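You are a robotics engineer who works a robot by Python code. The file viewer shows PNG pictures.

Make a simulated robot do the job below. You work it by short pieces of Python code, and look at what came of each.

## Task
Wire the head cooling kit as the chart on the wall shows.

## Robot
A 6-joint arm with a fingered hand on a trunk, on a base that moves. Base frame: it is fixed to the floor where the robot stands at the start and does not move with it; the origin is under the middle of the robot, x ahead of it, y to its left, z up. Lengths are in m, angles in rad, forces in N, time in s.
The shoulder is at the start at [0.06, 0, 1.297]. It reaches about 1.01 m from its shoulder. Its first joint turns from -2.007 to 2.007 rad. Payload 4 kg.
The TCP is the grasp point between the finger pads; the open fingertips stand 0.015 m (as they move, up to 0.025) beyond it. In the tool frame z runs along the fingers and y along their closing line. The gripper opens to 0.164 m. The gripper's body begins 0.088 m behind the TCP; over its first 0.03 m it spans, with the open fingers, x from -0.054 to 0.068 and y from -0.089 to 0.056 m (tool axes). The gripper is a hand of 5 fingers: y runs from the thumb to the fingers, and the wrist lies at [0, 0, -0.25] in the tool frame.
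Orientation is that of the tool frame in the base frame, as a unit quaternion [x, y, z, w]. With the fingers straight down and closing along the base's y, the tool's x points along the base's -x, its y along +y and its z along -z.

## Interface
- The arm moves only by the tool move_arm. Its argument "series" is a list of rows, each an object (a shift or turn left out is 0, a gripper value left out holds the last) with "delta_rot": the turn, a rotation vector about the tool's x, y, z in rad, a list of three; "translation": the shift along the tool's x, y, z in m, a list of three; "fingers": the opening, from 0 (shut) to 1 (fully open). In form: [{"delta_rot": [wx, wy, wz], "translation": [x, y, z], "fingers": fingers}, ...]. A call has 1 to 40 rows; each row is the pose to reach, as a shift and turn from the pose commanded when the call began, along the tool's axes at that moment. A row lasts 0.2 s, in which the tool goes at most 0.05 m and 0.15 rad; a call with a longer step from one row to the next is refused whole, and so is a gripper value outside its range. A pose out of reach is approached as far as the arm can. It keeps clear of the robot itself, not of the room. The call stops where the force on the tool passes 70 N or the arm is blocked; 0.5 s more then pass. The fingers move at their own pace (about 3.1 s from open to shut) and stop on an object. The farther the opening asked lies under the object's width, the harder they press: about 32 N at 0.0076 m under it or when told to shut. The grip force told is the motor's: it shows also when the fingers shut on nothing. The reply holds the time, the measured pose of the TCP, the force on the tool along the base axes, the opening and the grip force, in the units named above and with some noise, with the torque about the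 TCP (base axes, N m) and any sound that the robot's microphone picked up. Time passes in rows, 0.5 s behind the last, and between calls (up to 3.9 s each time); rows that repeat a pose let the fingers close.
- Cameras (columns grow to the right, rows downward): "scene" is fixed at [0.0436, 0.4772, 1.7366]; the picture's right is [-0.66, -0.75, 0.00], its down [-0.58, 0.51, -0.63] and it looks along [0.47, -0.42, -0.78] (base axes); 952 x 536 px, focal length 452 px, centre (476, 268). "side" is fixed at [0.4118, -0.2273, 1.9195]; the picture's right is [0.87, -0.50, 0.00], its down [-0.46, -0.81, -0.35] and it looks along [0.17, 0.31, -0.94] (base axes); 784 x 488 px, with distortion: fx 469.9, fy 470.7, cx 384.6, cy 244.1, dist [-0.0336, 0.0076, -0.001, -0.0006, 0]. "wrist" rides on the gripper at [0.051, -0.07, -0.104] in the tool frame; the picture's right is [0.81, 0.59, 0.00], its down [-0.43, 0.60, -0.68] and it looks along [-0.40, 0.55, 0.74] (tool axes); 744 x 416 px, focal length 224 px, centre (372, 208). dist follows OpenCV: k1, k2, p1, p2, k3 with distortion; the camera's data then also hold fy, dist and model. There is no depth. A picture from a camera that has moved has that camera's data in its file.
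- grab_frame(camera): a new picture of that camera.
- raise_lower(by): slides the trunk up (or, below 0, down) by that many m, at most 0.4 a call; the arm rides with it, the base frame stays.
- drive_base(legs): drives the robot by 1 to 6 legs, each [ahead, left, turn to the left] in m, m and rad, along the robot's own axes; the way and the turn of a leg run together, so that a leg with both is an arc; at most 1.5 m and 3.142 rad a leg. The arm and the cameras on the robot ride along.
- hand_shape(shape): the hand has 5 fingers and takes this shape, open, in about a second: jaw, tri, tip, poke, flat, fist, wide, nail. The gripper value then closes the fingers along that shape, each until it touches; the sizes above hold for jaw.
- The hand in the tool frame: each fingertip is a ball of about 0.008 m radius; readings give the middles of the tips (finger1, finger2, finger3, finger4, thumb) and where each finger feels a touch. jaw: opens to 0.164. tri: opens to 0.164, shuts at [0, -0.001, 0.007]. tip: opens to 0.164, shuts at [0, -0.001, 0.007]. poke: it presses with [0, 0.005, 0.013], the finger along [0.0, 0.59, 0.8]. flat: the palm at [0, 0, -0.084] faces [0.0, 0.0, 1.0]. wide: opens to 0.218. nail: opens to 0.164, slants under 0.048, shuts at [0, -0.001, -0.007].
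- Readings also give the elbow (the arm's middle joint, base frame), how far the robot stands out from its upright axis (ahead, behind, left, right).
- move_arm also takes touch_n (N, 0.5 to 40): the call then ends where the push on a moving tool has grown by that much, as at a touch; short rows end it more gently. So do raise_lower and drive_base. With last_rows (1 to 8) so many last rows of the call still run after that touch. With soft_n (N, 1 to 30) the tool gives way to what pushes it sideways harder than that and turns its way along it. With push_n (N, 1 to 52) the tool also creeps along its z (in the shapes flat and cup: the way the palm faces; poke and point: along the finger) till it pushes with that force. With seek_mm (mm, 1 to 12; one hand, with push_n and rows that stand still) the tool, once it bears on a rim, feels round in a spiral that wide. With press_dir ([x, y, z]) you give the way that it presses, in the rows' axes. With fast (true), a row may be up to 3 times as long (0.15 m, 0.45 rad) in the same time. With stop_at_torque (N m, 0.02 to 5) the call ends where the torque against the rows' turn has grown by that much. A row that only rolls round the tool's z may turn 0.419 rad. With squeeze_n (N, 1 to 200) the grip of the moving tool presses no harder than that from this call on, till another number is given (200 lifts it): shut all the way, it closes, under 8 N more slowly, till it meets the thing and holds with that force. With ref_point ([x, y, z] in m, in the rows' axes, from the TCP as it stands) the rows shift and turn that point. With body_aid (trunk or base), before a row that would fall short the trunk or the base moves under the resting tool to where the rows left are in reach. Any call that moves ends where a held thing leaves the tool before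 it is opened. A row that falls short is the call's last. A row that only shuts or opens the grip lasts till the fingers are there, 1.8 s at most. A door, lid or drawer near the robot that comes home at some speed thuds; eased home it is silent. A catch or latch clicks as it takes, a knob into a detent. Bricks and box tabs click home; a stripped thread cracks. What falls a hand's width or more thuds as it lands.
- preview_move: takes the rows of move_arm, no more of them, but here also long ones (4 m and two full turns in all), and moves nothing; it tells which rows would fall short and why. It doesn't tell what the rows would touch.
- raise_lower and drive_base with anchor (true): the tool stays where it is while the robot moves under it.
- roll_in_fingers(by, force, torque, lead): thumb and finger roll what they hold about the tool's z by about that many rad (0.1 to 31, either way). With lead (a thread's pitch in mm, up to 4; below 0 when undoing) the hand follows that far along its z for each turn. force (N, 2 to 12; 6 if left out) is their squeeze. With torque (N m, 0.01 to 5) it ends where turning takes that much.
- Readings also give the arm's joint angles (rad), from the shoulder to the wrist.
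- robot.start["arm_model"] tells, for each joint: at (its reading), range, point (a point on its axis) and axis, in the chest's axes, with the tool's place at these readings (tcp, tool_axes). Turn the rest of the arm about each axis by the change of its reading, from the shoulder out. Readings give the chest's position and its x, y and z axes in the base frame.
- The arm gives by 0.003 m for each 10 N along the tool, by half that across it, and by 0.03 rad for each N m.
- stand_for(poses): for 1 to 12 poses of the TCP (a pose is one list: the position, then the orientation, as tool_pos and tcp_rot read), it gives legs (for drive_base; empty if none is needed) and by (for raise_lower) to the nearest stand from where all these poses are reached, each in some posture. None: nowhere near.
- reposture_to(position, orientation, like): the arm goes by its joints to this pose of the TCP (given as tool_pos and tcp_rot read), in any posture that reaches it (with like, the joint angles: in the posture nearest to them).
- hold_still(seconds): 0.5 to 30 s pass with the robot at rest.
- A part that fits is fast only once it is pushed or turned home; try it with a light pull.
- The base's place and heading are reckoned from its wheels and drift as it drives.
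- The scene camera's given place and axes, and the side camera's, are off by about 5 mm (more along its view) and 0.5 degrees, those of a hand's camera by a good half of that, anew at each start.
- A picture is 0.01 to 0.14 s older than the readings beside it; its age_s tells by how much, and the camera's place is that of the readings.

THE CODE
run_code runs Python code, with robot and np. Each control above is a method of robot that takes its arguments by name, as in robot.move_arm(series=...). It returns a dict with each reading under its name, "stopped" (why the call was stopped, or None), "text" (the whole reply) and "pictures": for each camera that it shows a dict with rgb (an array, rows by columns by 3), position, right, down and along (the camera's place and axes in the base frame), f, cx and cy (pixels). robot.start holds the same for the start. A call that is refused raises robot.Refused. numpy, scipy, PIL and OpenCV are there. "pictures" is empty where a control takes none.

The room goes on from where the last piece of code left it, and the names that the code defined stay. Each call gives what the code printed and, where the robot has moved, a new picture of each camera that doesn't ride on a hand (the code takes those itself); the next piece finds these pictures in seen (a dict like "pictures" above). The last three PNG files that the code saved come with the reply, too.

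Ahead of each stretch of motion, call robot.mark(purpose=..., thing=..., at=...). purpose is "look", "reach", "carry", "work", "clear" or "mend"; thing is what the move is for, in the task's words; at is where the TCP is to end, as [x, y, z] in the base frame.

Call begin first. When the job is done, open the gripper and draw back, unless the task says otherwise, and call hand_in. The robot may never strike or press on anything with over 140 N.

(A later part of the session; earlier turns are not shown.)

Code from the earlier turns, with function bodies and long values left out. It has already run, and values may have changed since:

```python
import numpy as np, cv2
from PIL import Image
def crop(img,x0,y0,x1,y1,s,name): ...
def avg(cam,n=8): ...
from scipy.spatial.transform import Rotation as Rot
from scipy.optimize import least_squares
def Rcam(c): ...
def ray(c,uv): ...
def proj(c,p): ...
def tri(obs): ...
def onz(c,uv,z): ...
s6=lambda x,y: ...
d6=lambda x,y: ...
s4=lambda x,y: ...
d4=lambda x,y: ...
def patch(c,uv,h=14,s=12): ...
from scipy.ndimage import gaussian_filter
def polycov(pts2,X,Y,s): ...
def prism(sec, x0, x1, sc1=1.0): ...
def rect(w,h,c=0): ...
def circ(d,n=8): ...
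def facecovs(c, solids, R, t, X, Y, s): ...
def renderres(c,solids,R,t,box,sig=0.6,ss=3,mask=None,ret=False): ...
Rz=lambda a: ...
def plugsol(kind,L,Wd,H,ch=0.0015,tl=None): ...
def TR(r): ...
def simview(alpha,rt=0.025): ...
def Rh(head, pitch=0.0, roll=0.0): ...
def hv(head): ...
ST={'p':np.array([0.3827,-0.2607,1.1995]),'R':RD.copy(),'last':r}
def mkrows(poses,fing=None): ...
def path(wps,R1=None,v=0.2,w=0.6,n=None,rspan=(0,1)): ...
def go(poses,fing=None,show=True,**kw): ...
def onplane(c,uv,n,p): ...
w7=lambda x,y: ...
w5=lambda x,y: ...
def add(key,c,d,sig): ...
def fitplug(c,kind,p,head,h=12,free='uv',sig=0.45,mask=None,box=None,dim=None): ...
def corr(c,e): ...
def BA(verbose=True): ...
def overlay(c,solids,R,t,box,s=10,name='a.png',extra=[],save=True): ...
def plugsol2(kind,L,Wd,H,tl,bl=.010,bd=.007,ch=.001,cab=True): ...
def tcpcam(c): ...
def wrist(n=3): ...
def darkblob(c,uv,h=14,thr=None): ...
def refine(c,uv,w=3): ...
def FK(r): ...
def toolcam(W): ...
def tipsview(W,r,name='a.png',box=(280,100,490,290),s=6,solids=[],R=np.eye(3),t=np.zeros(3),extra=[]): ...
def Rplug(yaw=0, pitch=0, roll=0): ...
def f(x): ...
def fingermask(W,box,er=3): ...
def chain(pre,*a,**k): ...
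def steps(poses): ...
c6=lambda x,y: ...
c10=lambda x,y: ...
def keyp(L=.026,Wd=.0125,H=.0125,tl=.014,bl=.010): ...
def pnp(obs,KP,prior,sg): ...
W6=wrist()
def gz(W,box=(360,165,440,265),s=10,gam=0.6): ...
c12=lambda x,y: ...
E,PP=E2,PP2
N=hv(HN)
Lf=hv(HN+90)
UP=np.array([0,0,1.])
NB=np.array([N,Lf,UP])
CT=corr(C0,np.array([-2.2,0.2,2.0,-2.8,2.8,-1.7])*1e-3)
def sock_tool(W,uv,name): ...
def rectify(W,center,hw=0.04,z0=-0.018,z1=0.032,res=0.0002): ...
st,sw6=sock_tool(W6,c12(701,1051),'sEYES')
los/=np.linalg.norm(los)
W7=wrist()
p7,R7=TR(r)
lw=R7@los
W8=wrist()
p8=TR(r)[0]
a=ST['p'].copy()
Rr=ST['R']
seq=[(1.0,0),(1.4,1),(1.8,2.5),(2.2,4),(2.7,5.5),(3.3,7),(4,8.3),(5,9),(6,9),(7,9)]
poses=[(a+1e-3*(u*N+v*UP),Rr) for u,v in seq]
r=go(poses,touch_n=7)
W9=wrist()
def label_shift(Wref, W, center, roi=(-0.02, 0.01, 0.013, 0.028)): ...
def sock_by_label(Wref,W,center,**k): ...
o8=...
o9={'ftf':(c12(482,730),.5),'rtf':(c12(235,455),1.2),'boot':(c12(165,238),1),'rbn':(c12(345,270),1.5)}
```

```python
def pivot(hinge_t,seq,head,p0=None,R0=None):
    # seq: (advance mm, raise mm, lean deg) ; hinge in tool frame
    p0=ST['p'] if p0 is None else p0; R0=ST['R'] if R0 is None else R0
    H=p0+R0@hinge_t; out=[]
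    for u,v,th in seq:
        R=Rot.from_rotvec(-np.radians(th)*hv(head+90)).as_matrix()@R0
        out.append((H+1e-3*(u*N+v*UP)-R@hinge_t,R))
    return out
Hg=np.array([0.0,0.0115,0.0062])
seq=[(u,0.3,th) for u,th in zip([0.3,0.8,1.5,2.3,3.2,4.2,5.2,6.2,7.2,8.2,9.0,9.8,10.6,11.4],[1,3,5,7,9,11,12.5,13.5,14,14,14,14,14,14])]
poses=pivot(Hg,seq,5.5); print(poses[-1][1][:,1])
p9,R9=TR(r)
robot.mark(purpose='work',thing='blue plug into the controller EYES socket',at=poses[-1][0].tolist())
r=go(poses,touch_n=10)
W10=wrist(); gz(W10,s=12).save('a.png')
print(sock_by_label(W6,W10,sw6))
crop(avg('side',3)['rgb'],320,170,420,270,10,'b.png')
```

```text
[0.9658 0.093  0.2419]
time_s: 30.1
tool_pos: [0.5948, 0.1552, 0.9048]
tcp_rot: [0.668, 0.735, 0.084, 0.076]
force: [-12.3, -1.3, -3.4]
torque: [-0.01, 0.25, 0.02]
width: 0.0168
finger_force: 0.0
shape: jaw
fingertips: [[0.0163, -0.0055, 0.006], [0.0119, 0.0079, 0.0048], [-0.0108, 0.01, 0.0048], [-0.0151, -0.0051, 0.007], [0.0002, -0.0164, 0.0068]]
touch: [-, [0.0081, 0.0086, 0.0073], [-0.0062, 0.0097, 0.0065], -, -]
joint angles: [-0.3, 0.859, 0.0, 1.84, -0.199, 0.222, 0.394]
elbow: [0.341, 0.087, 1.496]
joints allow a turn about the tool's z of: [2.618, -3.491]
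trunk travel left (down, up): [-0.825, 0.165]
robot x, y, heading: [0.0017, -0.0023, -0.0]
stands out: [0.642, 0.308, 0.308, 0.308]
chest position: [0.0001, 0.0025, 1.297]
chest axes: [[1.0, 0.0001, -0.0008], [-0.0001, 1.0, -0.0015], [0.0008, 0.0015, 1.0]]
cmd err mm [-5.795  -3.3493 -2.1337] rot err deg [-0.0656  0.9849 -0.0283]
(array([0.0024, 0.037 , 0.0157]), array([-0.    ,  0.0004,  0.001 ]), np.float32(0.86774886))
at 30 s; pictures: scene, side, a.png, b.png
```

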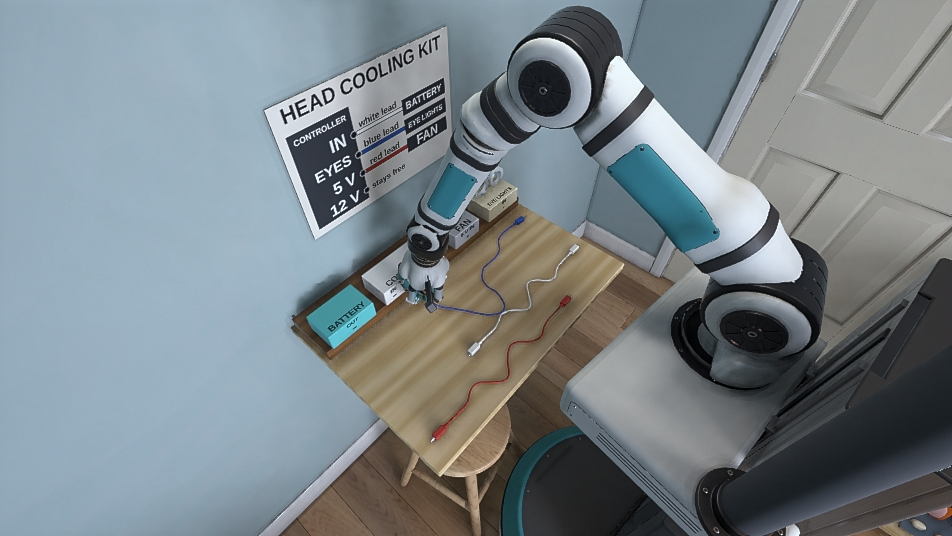

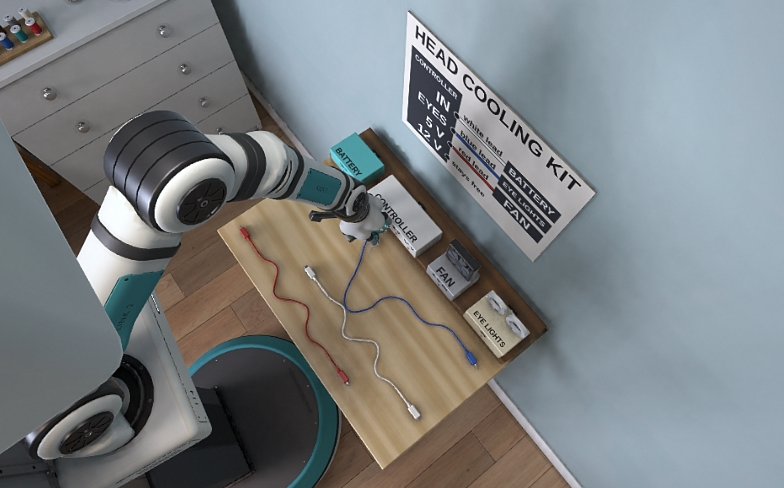

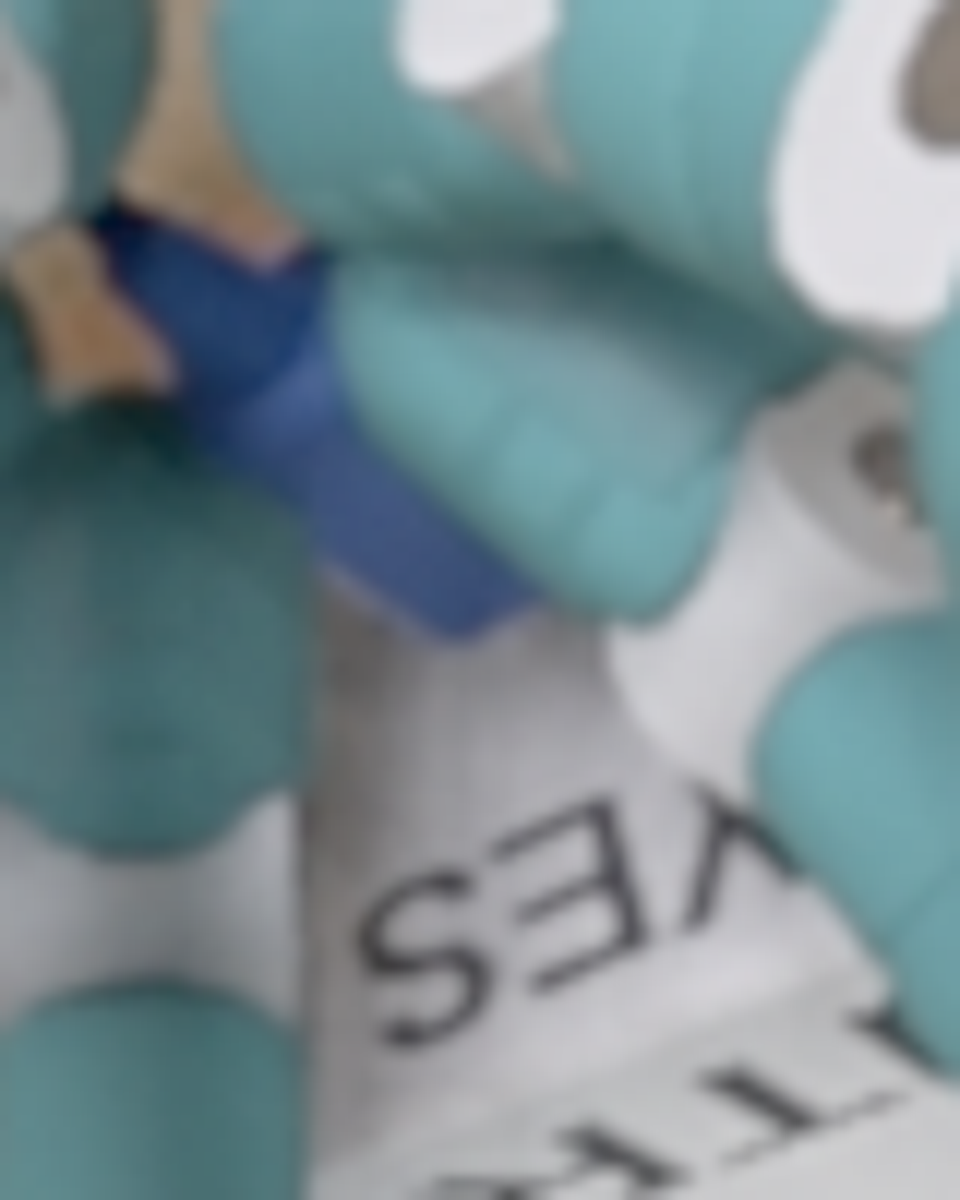

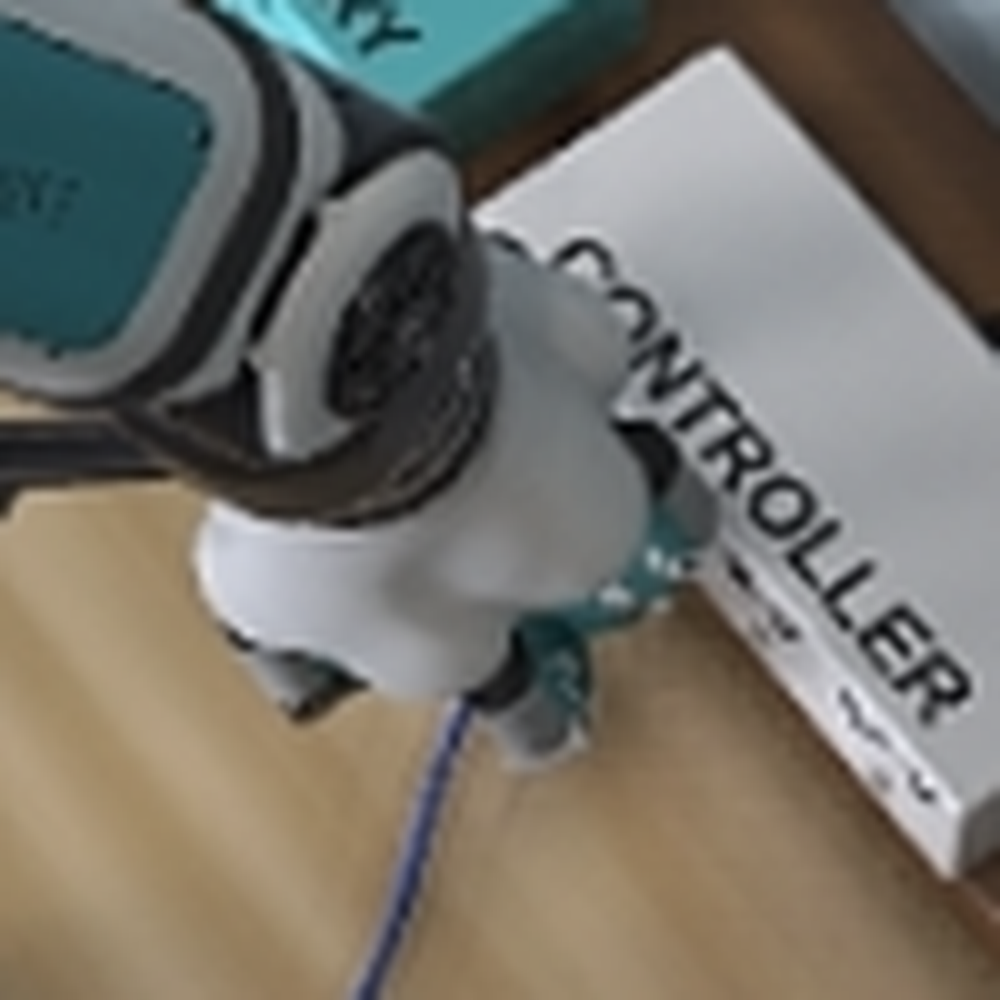

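```python
def gap(W,Wref,center,uv,hw=.00575,hh=.00575,**k):
    d,s=label_shift(Wref,W,center,**k); cc=corr(W,E['W']); c0=center+d
    a=onplane(cc,uv,UP,c0+hh*UP)-c0; b=onplane(cc,uv,Lf,c0-hw*Lf)-c0
    print('by top height: gap %.1f left %.1f | by side: gap %.1f up %.1f  (match %.2f)'%(-a@N*1e3,a@Lf*1e3,-b@N*1e3,b[2]*1e3,s))
gap(W9,W6,sw6,c12(482,730)); gap(W10,W6,sw6,c12(452,650))
Image.fromarray(np.vstack([rectify(W,sw6) for W in (W9,W10)])).resize((800,1000)).save('b.png')
print(NB@(tcpcam(W10)[0]-tcpcam(W9)[0]))
```

```text
by top height: gap 7.9 left -5.9 | by side: gap 8.2 up 6.0  (match 0.95)
by top height: gap 5.4 left -5.8 | by side: gap 5.5 up 5.8  (match 0.87)
[ 0.0045 -0.0011 -0.0044]
at 30 s; pictures: b.png
```

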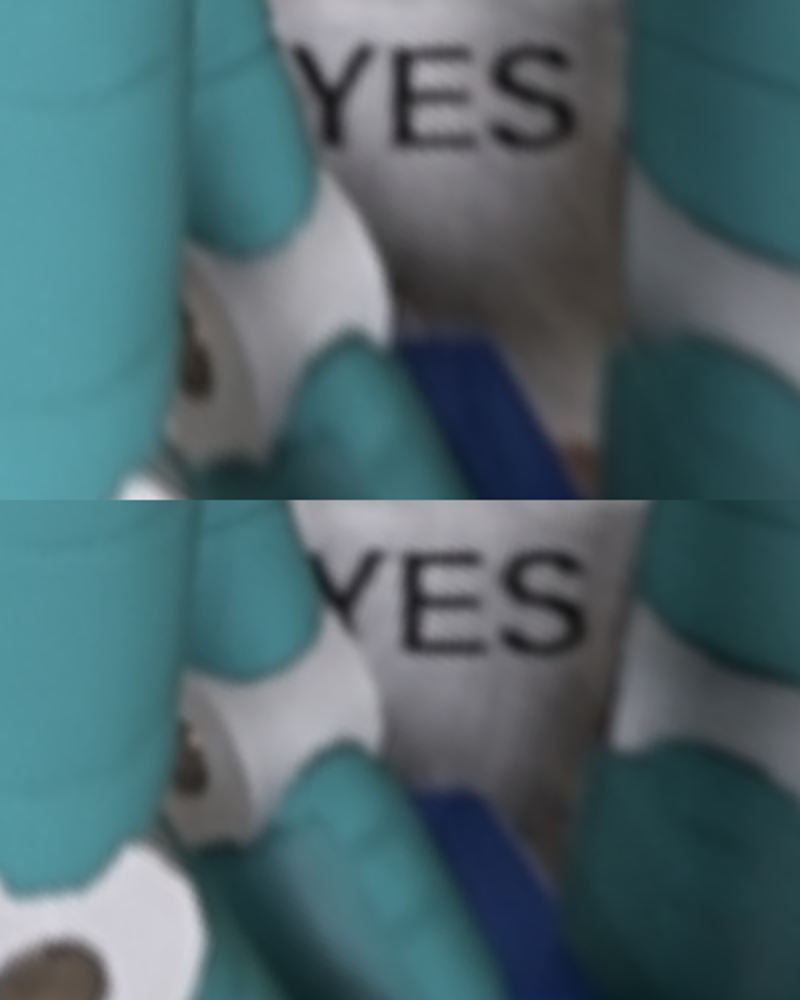

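```python
Hg=np.array([0.0,0.009,0.005])
seq=[(1,-.3,1),(2,-.6,2),(3,-.8,3),(4,-.8,4),(5,-.8,4),(6,-.8,4),(7,-.8,4)]
poses=pivot(Hg,seq,5.5)
robot.mark(purpose='work',thing='blue plug into the controller EYES socket',at=poses[-1][0].tolist())
r=go(poses)
W11=wrist(); gz(W11,s=12).save('a.png')
Image.fromarray(np.vstack([rectify(W,sw6) for W in (W10,W11)])).resize((800,1000)).save('b.png')
```

```text
time_s: 32.0
tool_pos: [0.5998, 0.1579, 0.9039]
tcp_rot: [0.666, 0.731, 0.11, 0.101]
force: [-14.9, -1.2, -2.4]
torque: [-0.03, 0.24, 0.03]
width: 0.0176
finger_force: 0.0
shape: jaw
fingertips: [[0.0163, -0.0055, 0.006], [0.0123, 0.009, 0.006], [-0.0106, 0.01, 0.0061], [-0.0151, -0.0051, 0.007], [0.0, -0.016, 0.0061]]
touch: [-, [0.0075, 0.0101, 0.0074], [-0.006, 0.0098, 0.0066], -, -]
joint angles: [-0.309, 0.855, 0.0, 1.876, -0.499, 0.133, 0.702]
elbow: [0.3347, 0.0895, 1.4988]
joints allow a turn about the tool's z of: [2.269, -3.84]
trunk travel left (down, up): [-0.825, 0.165]
robot x, y, heading: [0.0017, -0.0023, -0.0]
stands out: [0.643, 0.308, 0.308, 0.308]
chest position: [0.0006, 0.0024, 1.2973]
chest axes: [[1.0, 0.0, -0.0004], [0.0, 1.0, -0.0015], [0.0004, 0.0015, 1.0]]
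heard: snap
cmd err mm [-7.5756 -1.5316 -1.5337] rot err deg [-0.1429  0.8154 -0.1824]
at 32 s; pictures: scene, side, a.png, b.png
```

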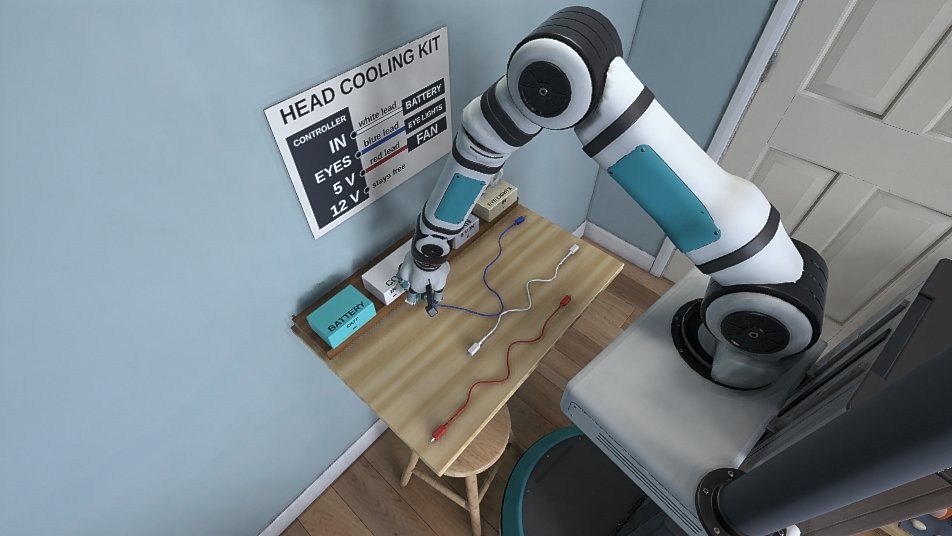

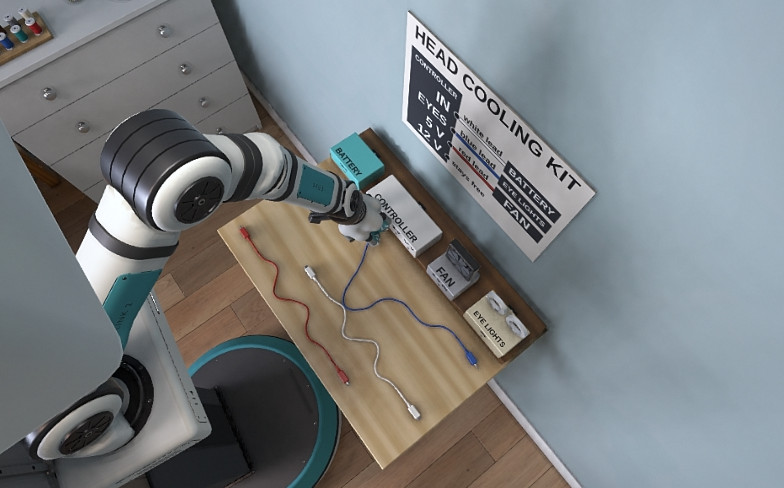

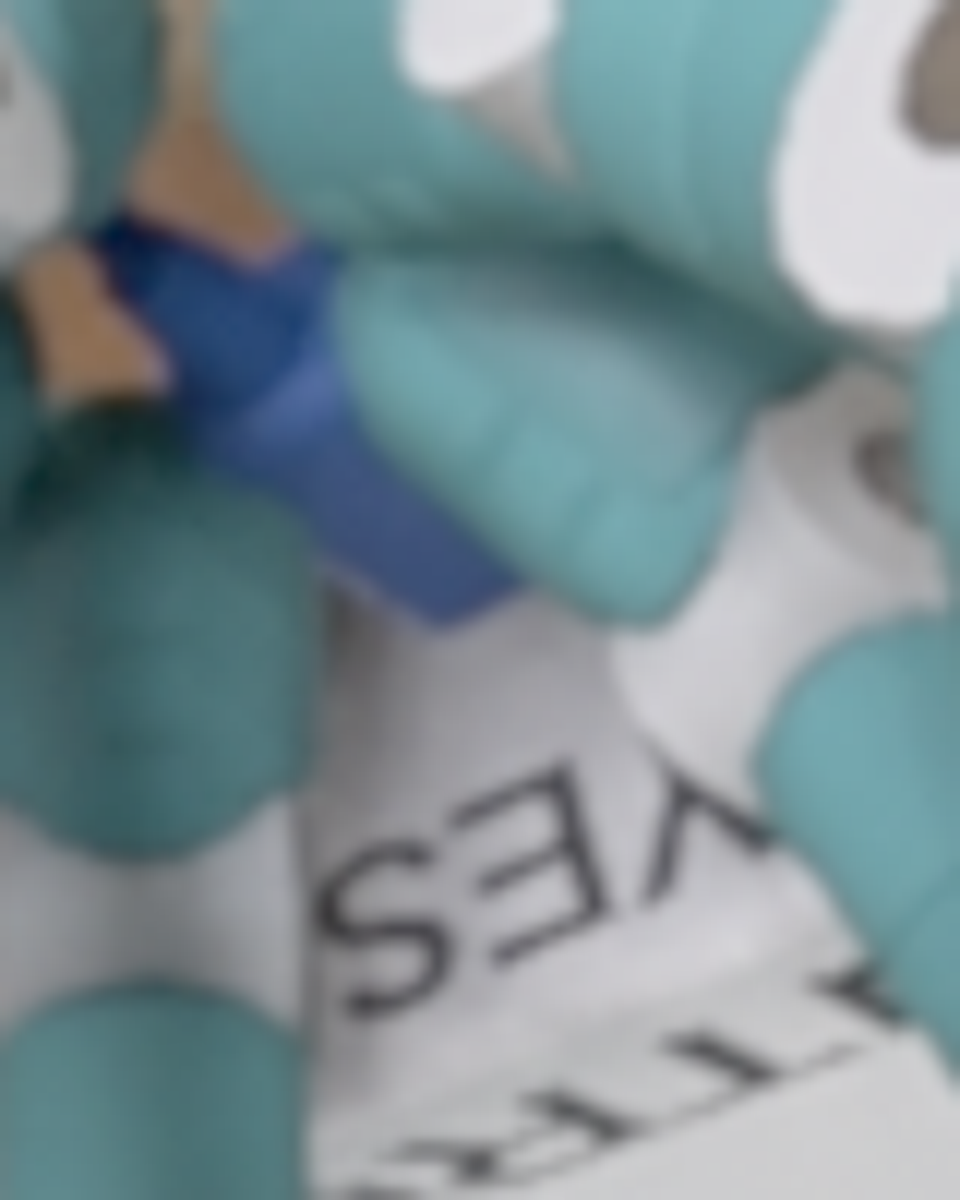

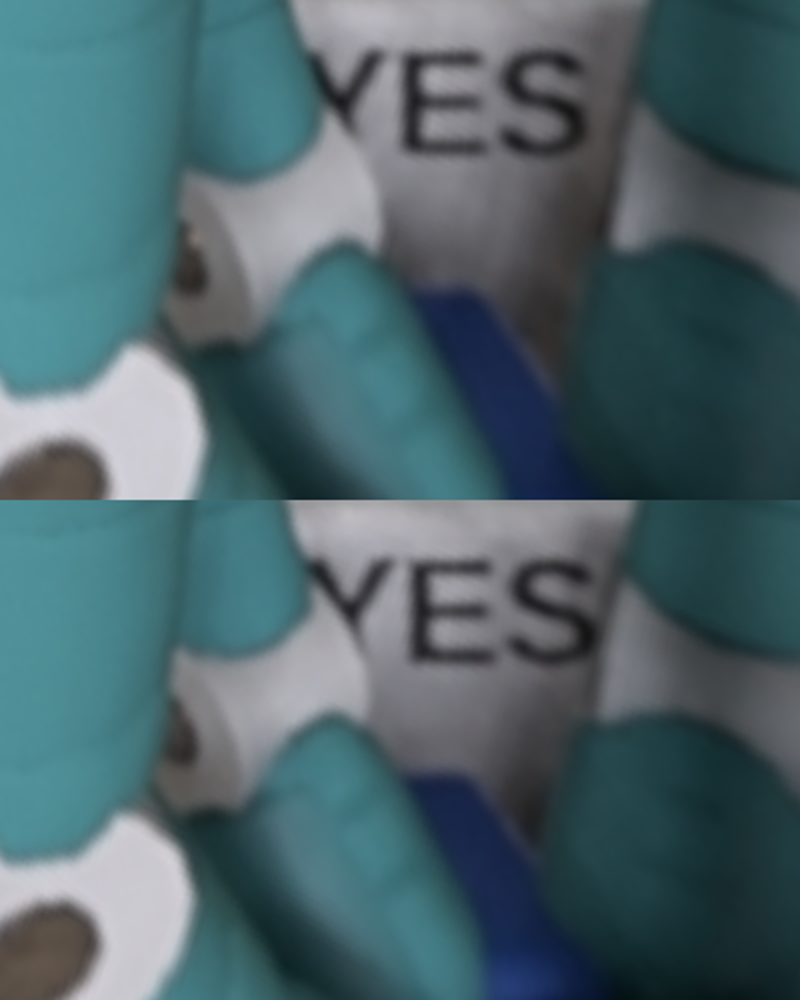

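```python
gap(W11,W6,sw6,c12(440,637),roi=(-0.018,0.005,0.013,0.028))
print(sock_by_label(W6,W11,sw6,roi=(-0.018,0.005,0.013,0.028)), NB@(tcpcam(W11)[0]-tcpcam(W10)[0]))
crop(W11['rgb'],0,0,744,416,2,'c.png')
```

```text
by top height: gap 1.7 left -5.7 | by side: gap 1.5 up 5.6  (match 0.97)
(array([0.0012, 0.0335, 0.0169]), array([ 0.    , -0.0004,  0.    ]), np.float32(0.9694197)) [ 0.0027  0.0004 -0.0016]
at 32 s; pictures: c.png
```

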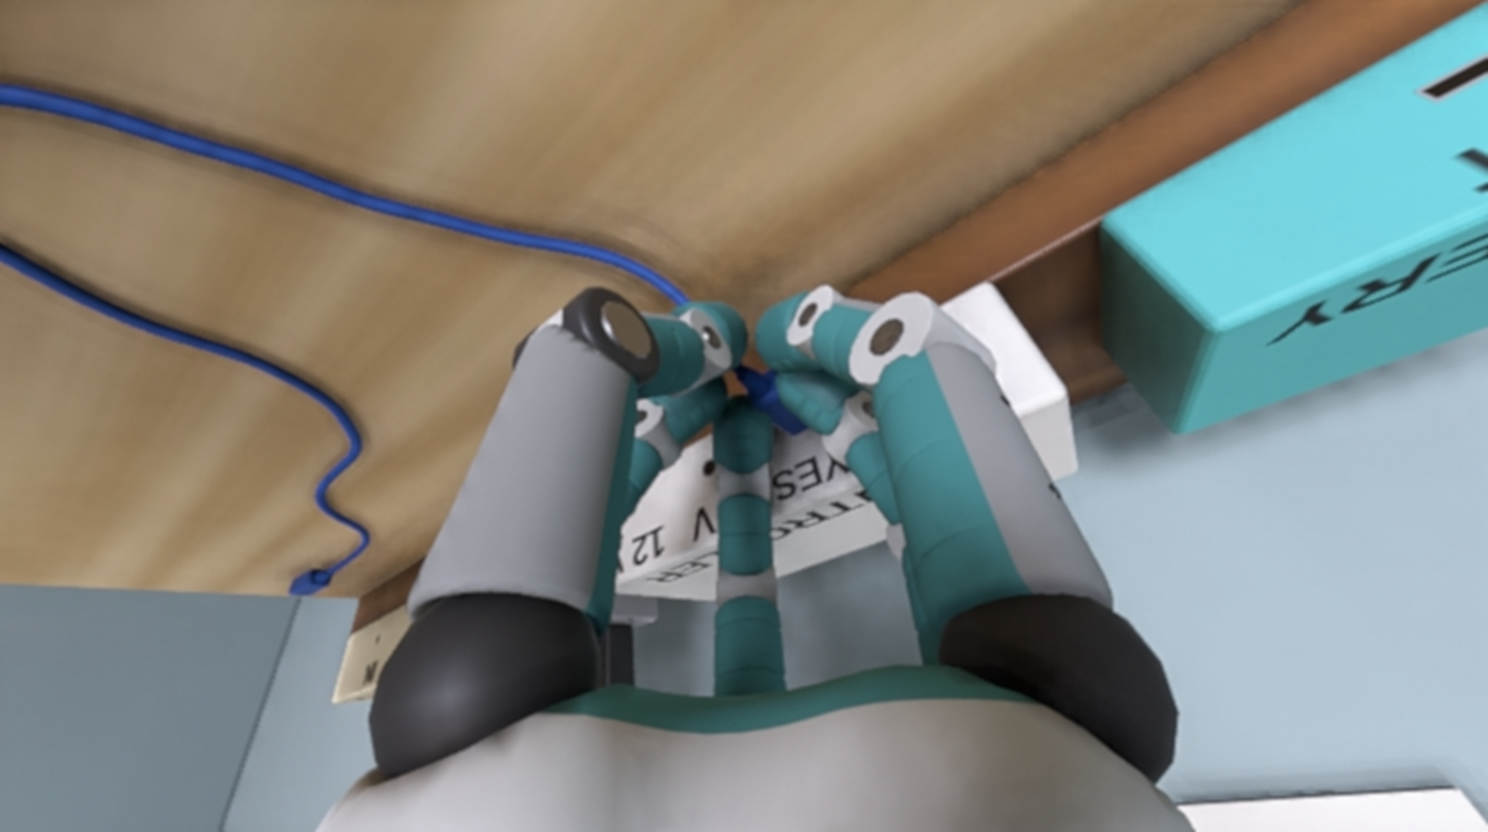

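```python
poses=pivot(Hg,[(1.5,0,0),(3,0,0),(4.5,0,0)],5.5)
r=go(poses)
W12=wrist(); gz(W12,s=12).save('a.png')
def corner(W,uv,h=7):
    # lowest corner of the plug's top face from its colour silhouette
    return np.array(uv)
Image.fromarray(np.vstack([rectify(W,sw6) for W in (W11,W12)])).resize((800,1000)).save('b.png')
print(label_shift(W11,W12,sw6,roi=(-0.018,0.005,0.013,0.028)),label_shift(W11,W12,sw6,roi=(-0.010,-0.002,0.0,0.008)))
```

```text
time_s: 33.1
tool_pos: [0.6005, 0.156, 0.9043]
tcp_rot: [0.666, 0.731, 0.109, 0.101]
force: [-23.0, -1.2, -1.6]
torque: [-0.02, 0.27, 0.03]
width: 0.0161
finger_force: 0.1
shape: jaw
fingertips: [[0.0163, -0.0055, 0.006], [0.0131, 0.008, 0.0055], [-0.0107, 0.0094, 0.0054], [-0.0151, -0.0051, 0.007], [-0.0007, -0.0176, 0.0069]]
touch: [-, [0.0079, 0.0092, 0.0062], [-0.0061, 0.0083, 0.0067], -, -]
joint angles: [-0.309, 0.862, 0.0, 1.864, -0.464, 0.143, 0.667]
elbow: [0.3433, 0.0889, 1.4952]
joints allow a turn about the tool's z of: [2.443, -3.665]
trunk travel left (down, up): [-0.825, 0.165]
robot x, y, heading: [0.0016, -0.0023, -0.0]
stands out: [0.644, 0.308, 0.308, 0.308]
chest position: [-0.0009, 0.0004, 1.2963]
chest axes: [[1.0, 0.0001, 0.0007], [-0.0001, 1.0, -0.0013], [-0.0007, 0.0013, 1.0]]
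cmd err mm [-11.3384  -4.0089  -1.1337] rot err deg [-0.2267  0.8916 -0.1945]
(array([-0.0001,  0.0006,  0.0008]), np.float32(0.9847057)) (array([-0.0001,  0.0008,  0.0008]), np.float32(0.9894429))
at 33 s; pictures: scene, side, a.png, b.png
```

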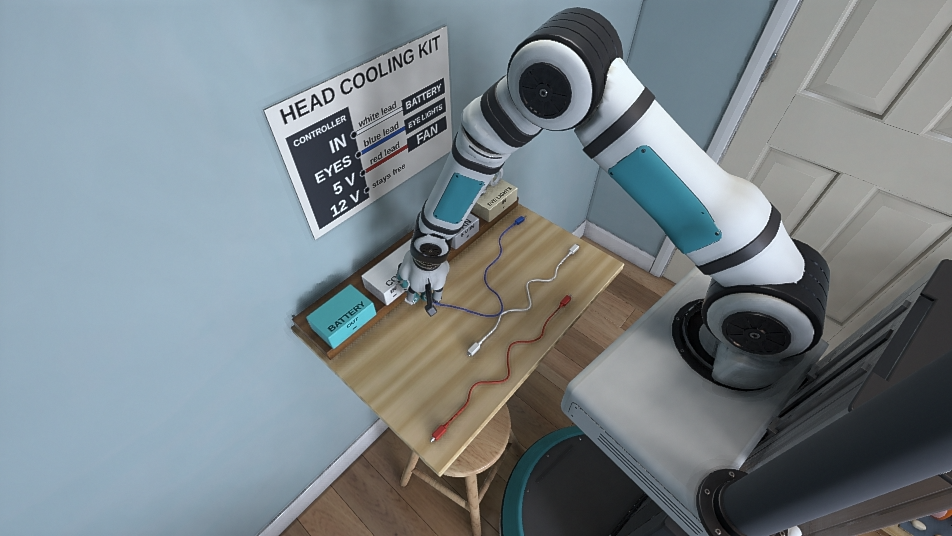

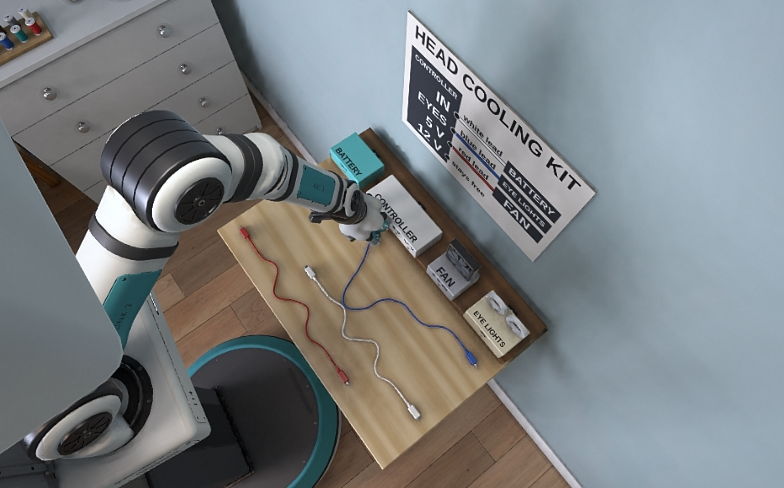

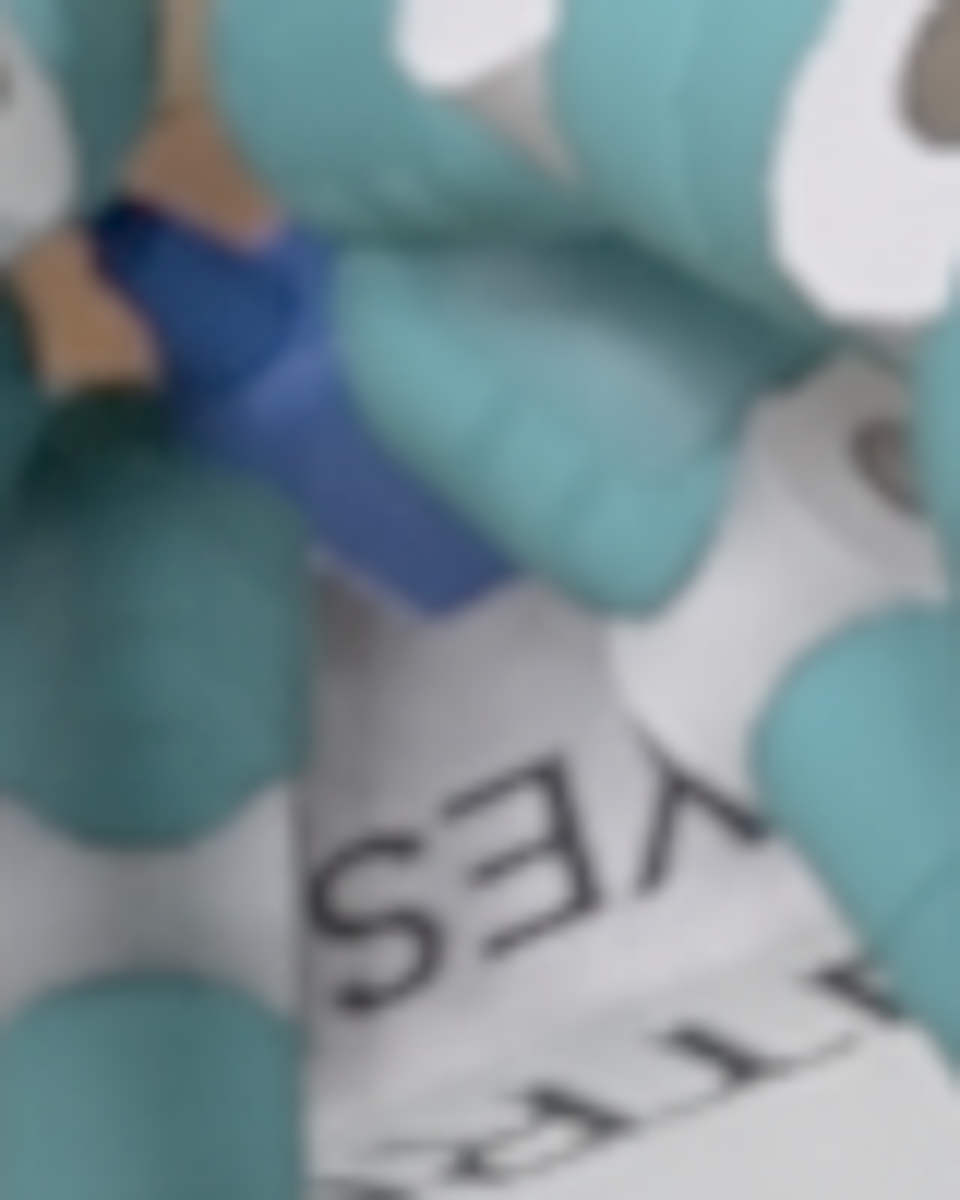

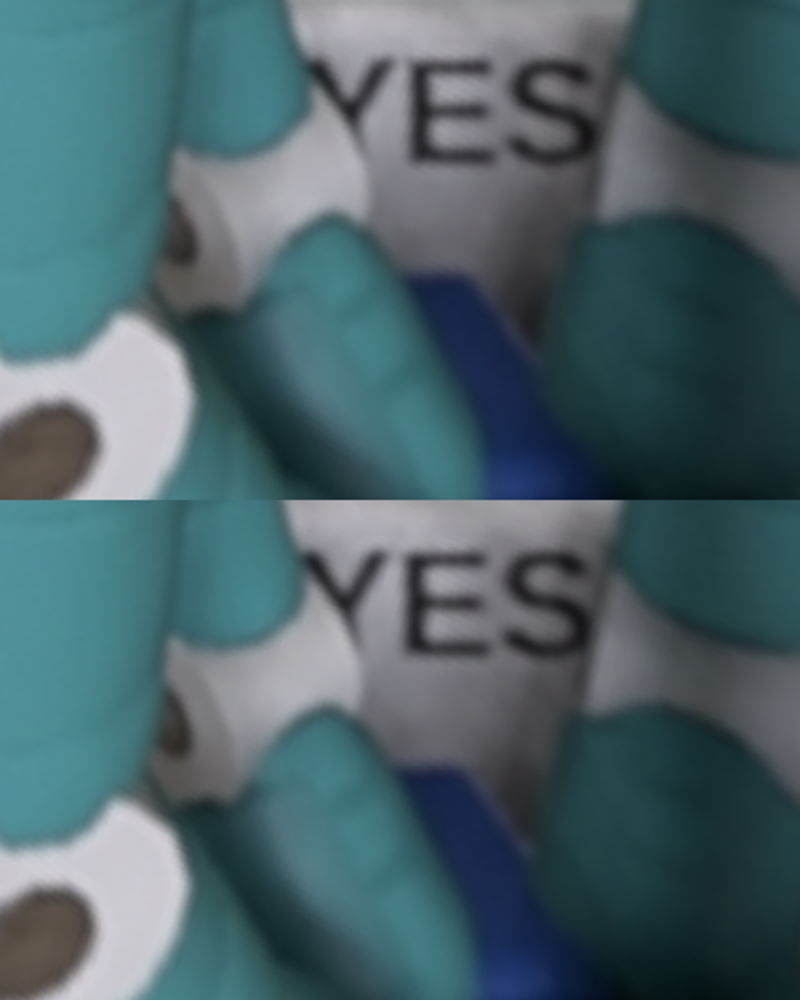

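```python
poses=pivot(Hg,[(-4,0,0),(-9,0,0),(-13,0,0),(-15.5,0,0),(-17,0,0),(-17,0,0)],5.5)
robot.mark(purpose='work',thing='light pull on the blue plug in EYES',at=poses[-1][0].tolist())
r=go(poses)
W13=wrist(); gz(W13,s=12).save('a.png')
print(label_shift(W11,W13,sw6,roi=(-0.018,0.005,0.013,0.028)),label_shift(W11,W13,sw6,roi=(-0.010,-0.002,0.0,0.008)))
cS=corr(seen['scene'],E['S']);cD=corr(seen['side'],E['D'])
def findplug(k,p0,h0,cams,z=.8537,h=12):
    sol=plugsol2(k,.026,.0125,.0125,{'blue':.014,'white':.0065,'red':.0095}[k],.010,.0072)
    boxes=[]
    for c in cams:
        x0,y0=np.round(proj(c,np.r_[p0[:2],z])).astype(int)-h; boxes.append((x0,y0,x0+2*h,y0+2*h))
    un=lambda x:(Rz(np.radians(h0+2*x[2])),np.r_[np.array(p0[:2])+x[:2]*1e-3,z])
    rr=least_squares(lambda x:np.concatenate([renderres(c,sol,*un(x),b,sig=.45) for c,b in zip(cams,boxes)]),np.zeros(3),loss='soft_l1',f_scale=10,max_nfev=25)
    R,t=un(rr.x); ims=[np.array(overlay(c,sol,R,t,b,int(480/(2*h)),save=False)) for c,b in zip(cams,boxes)]
    Image.fromarray(np.hstack(ims)).save('b.png')
    print(k,t,'head',h0+2*rr.x[2],'from face',.6496-t@N); return t,h0+2*rr.x[2]
bR,hR=findplug('blue',PP['blueR'],-78,[cS,cD])
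crop(seen['side']['rgb'],400,260,560,420,8,'c.png')
```

```text
time_s: 34.8
tool_pos: [0.5926, 0.1558, 0.9049]
tcp_rot: [0.665, 0.731, 0.114, 0.103]
force: [-5.0, 0.2, -2.1]
torque: [0.03, 0.18, -0.02]
width: 0.0168
finger_force: 0.0
shape: jaw
fingertips: [[0.0163, -0.0055, 0.006], [0.0122, 0.0143, 0.008], [-0.0103, 0.0172, 0.0083], [-0.0151, -0.0051, 0.007], [0.0006, -0.0154, 0.0052]]
touch: [-, [0.0083, 0.0167, 0.0084], [-0.0067, 0.0161, 0.008], -, -]
joint angles: [-0.312, 0.841, 0.0, 1.909, -0.628, 0.108, 0.834]
elbow: [0.3369, 0.0868, 1.5037]
joints allow a turn about the tool's z of: [2.269, -4.014]
trunk travel left (down, up): [-0.825, 0.165]
robot x, y, heading: [0.0018, -0.0023, -0.0]
stands out: [0.638, 0.308, 0.308, 0.308]
chest position: [0.0017, 0.0023, 1.2954]
chest axes: [[1.0, 0.0, -0.0014], [0.0, 1.0, -0.0016], [0.0014, 0.0016, 1.0]]
cmd err mm [-2.3789 -2.0282 -0.5337] rot err deg [ 0.0279  0.3302 -0.077 ]
(array([-0.0001,  0.0008,  0.0018]), np.float32(0.93725175)) (array([-0.0001,  0.001 ,  0.0022]), np.float32(0.98804533))
blue [ 0.6417 -0.2128  0.8537] head -87.71177767757338 from face 0.04046351116233893
at 35 s; pictures: scene, side, a.png, b.png, c.png
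```

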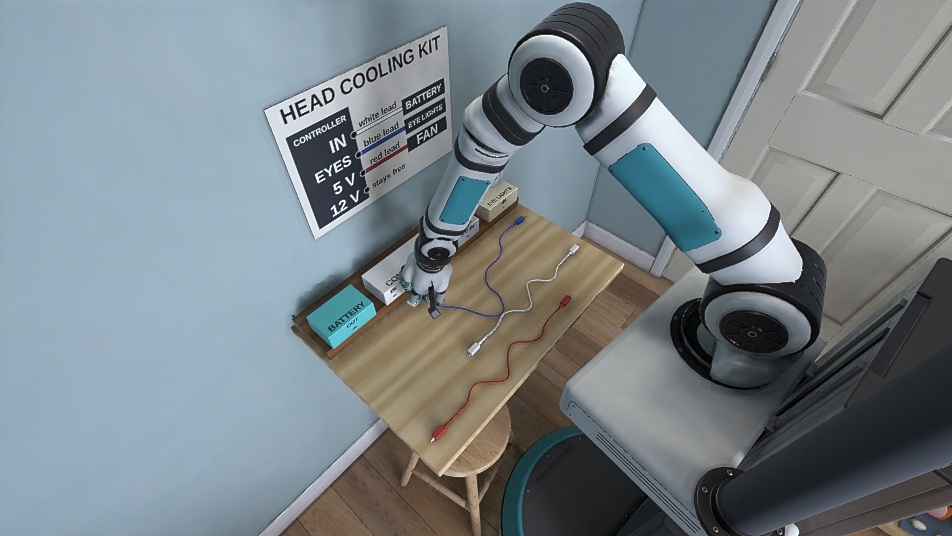

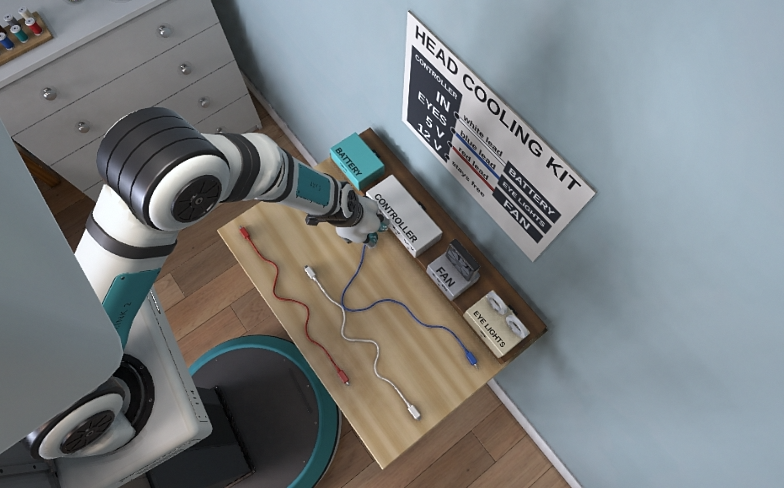

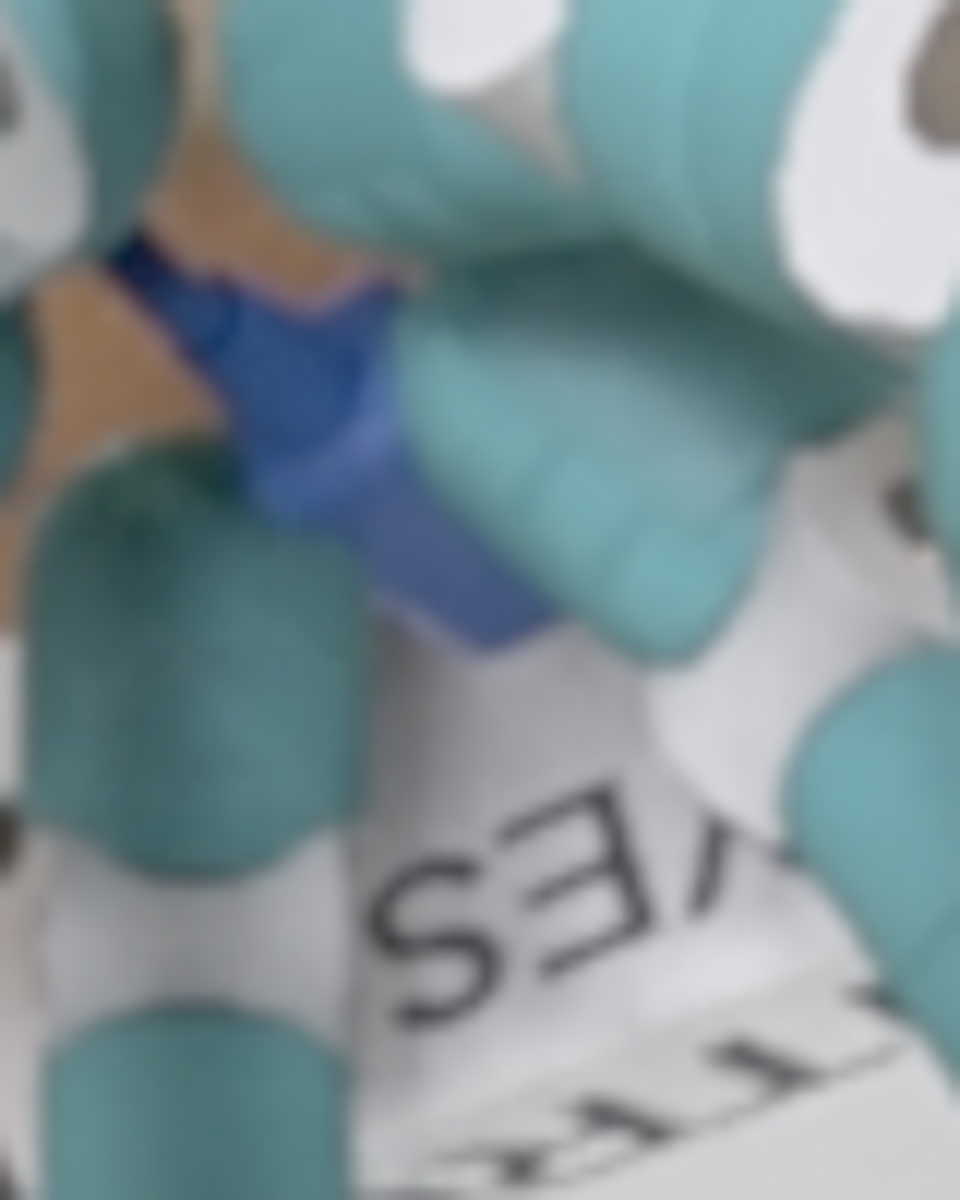

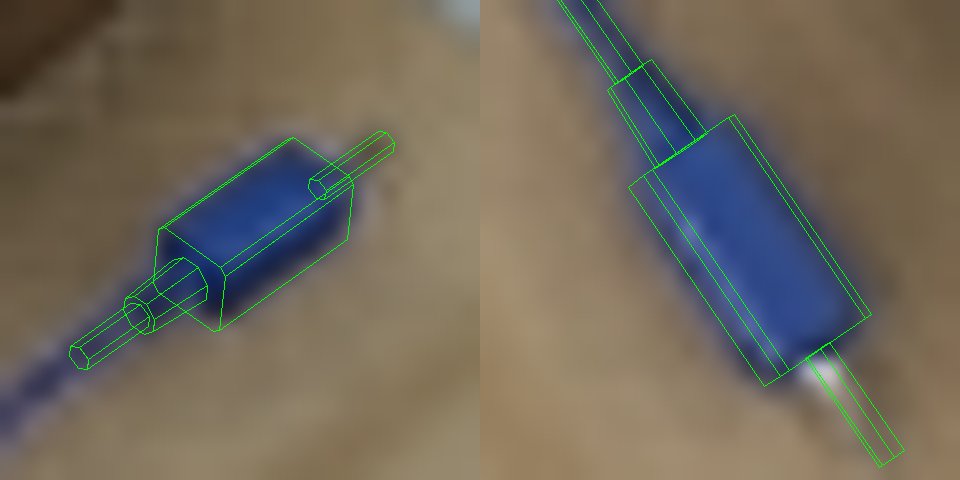

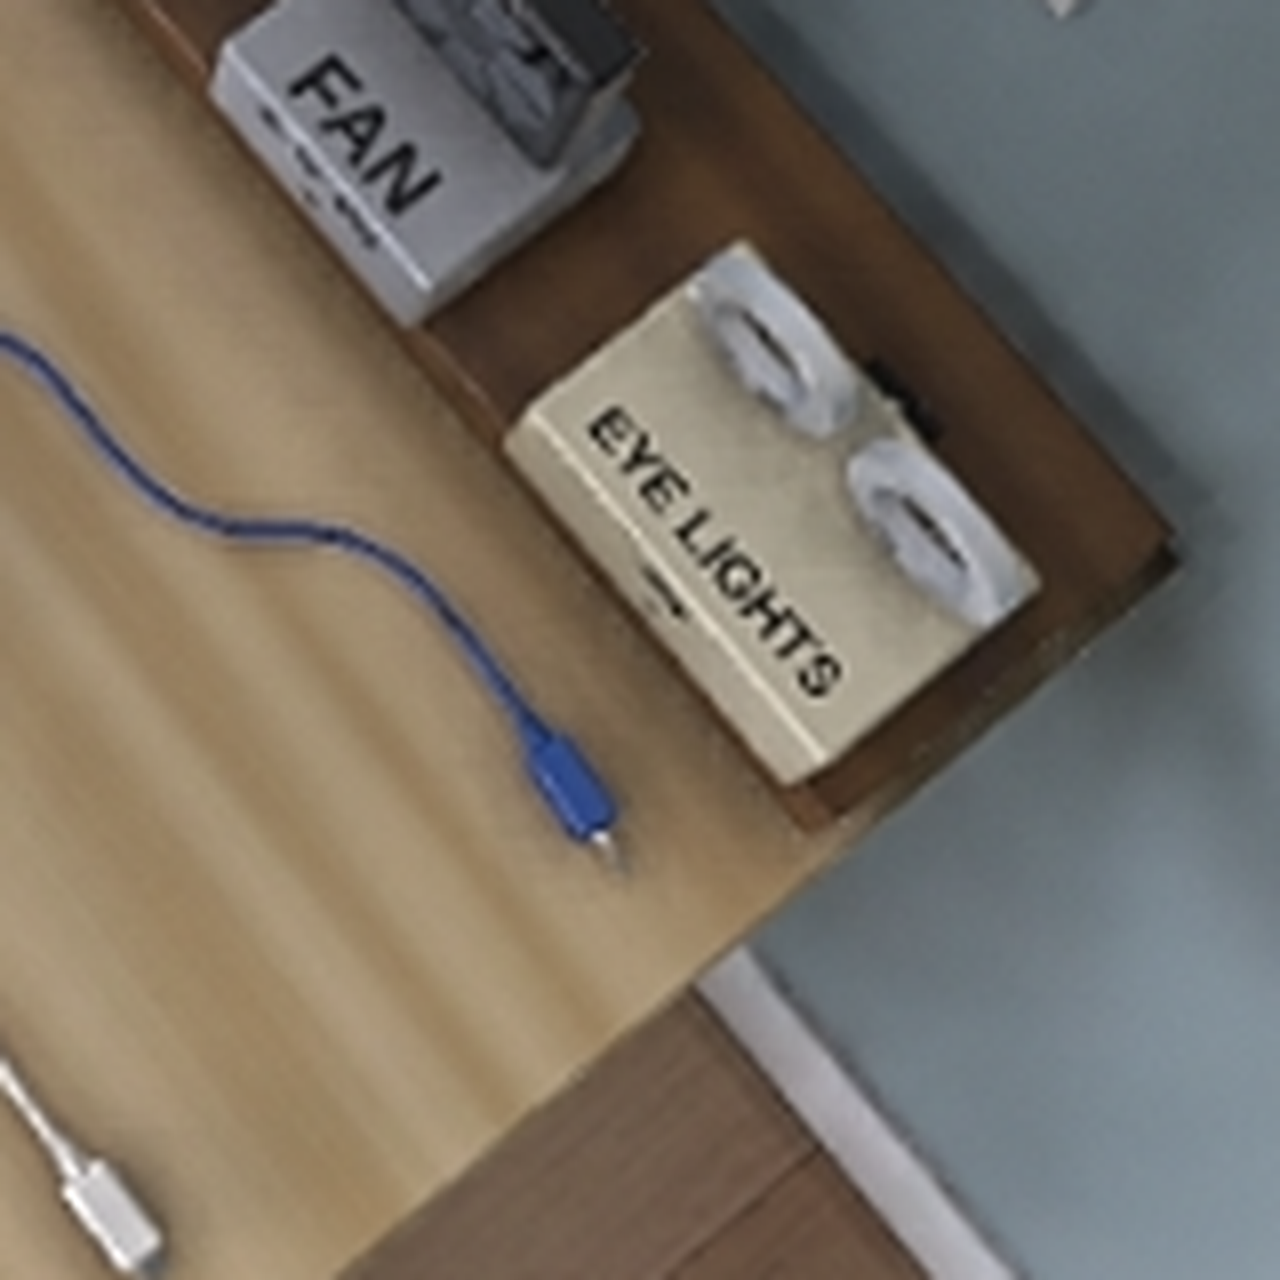

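```python
poses=pivot(Hg,[(-2.5,0,0),(-4.5,0,0),(-6,0,0),(-6,0,0),(-6,0,0)],5.5)
r=go(poses)
W14=wrist(); gz(W14,s=12).save('a.png')
print(label_shift(W11,W14,sw6,roi=(-0.018,0.002,0.013,0.028)),label_shift(W11,W14,sw6,roi=(-0.010,-0.002,0.0,0.008)))
```

```text
time_s: 36.4
tool_pos: [0.5915, 0.1564, 0.9052]
tcp_rot: [0.665, 0.73, 0.117, 0.104]
force: [4.2, 1.9, -3.5]
mean force: [3.33, 1.3, -3.76]
torque: [-0.02, 0.14, 0.04]
width: 0.0176
finger_force: 0.0
shape: jaw
fingertips: [[0.0163, -0.0055, 0.006], [0.0118, 0.0152, 0.0088], [-0.0103, 0.0172, 0.0083], [-0.0151, -0.0051, 0.007], [-0.0003, -0.0159, 0.0054]]
touch: [-, [0.0069, 0.0158, 0.0091], [-0.0054, 0.0168, 0.0078], -, -]
joint angles: [-0.312, 0.836, 0.0, 1.923, -0.709, 0.096, 0.918]
elbow: [0.3365, 0.0908, 1.5029]
joints allow a turn about the tool's z of: [2.094, -4.014]
trunk travel left (down, up): [-0.825, 0.165]
robot x, y, heading: [0.0019, -0.0023, -0.0]
stands out: [0.637, 0.308, 0.308, 0.308]
chest position: [0.0032, 0.0025, 1.2971]
chest axes: [[1.0, 0.0, -0.0025], [0.0, 1.0, -0.0017], [0.0025, 0.0017, 1.0]]
cmd err mm [ 2.4716 -0.6585 -0.2337] rot err deg [ 0.2165  0.0061 -0.1302]
(array([-0.0001,  0.0004,  0.0014]), np.float32(0.9760596)) (array([-0.    ,  0.0002,  0.0018]), np.float32(0.9812062))
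at 36 s; pictures: scene, side, a.png
```

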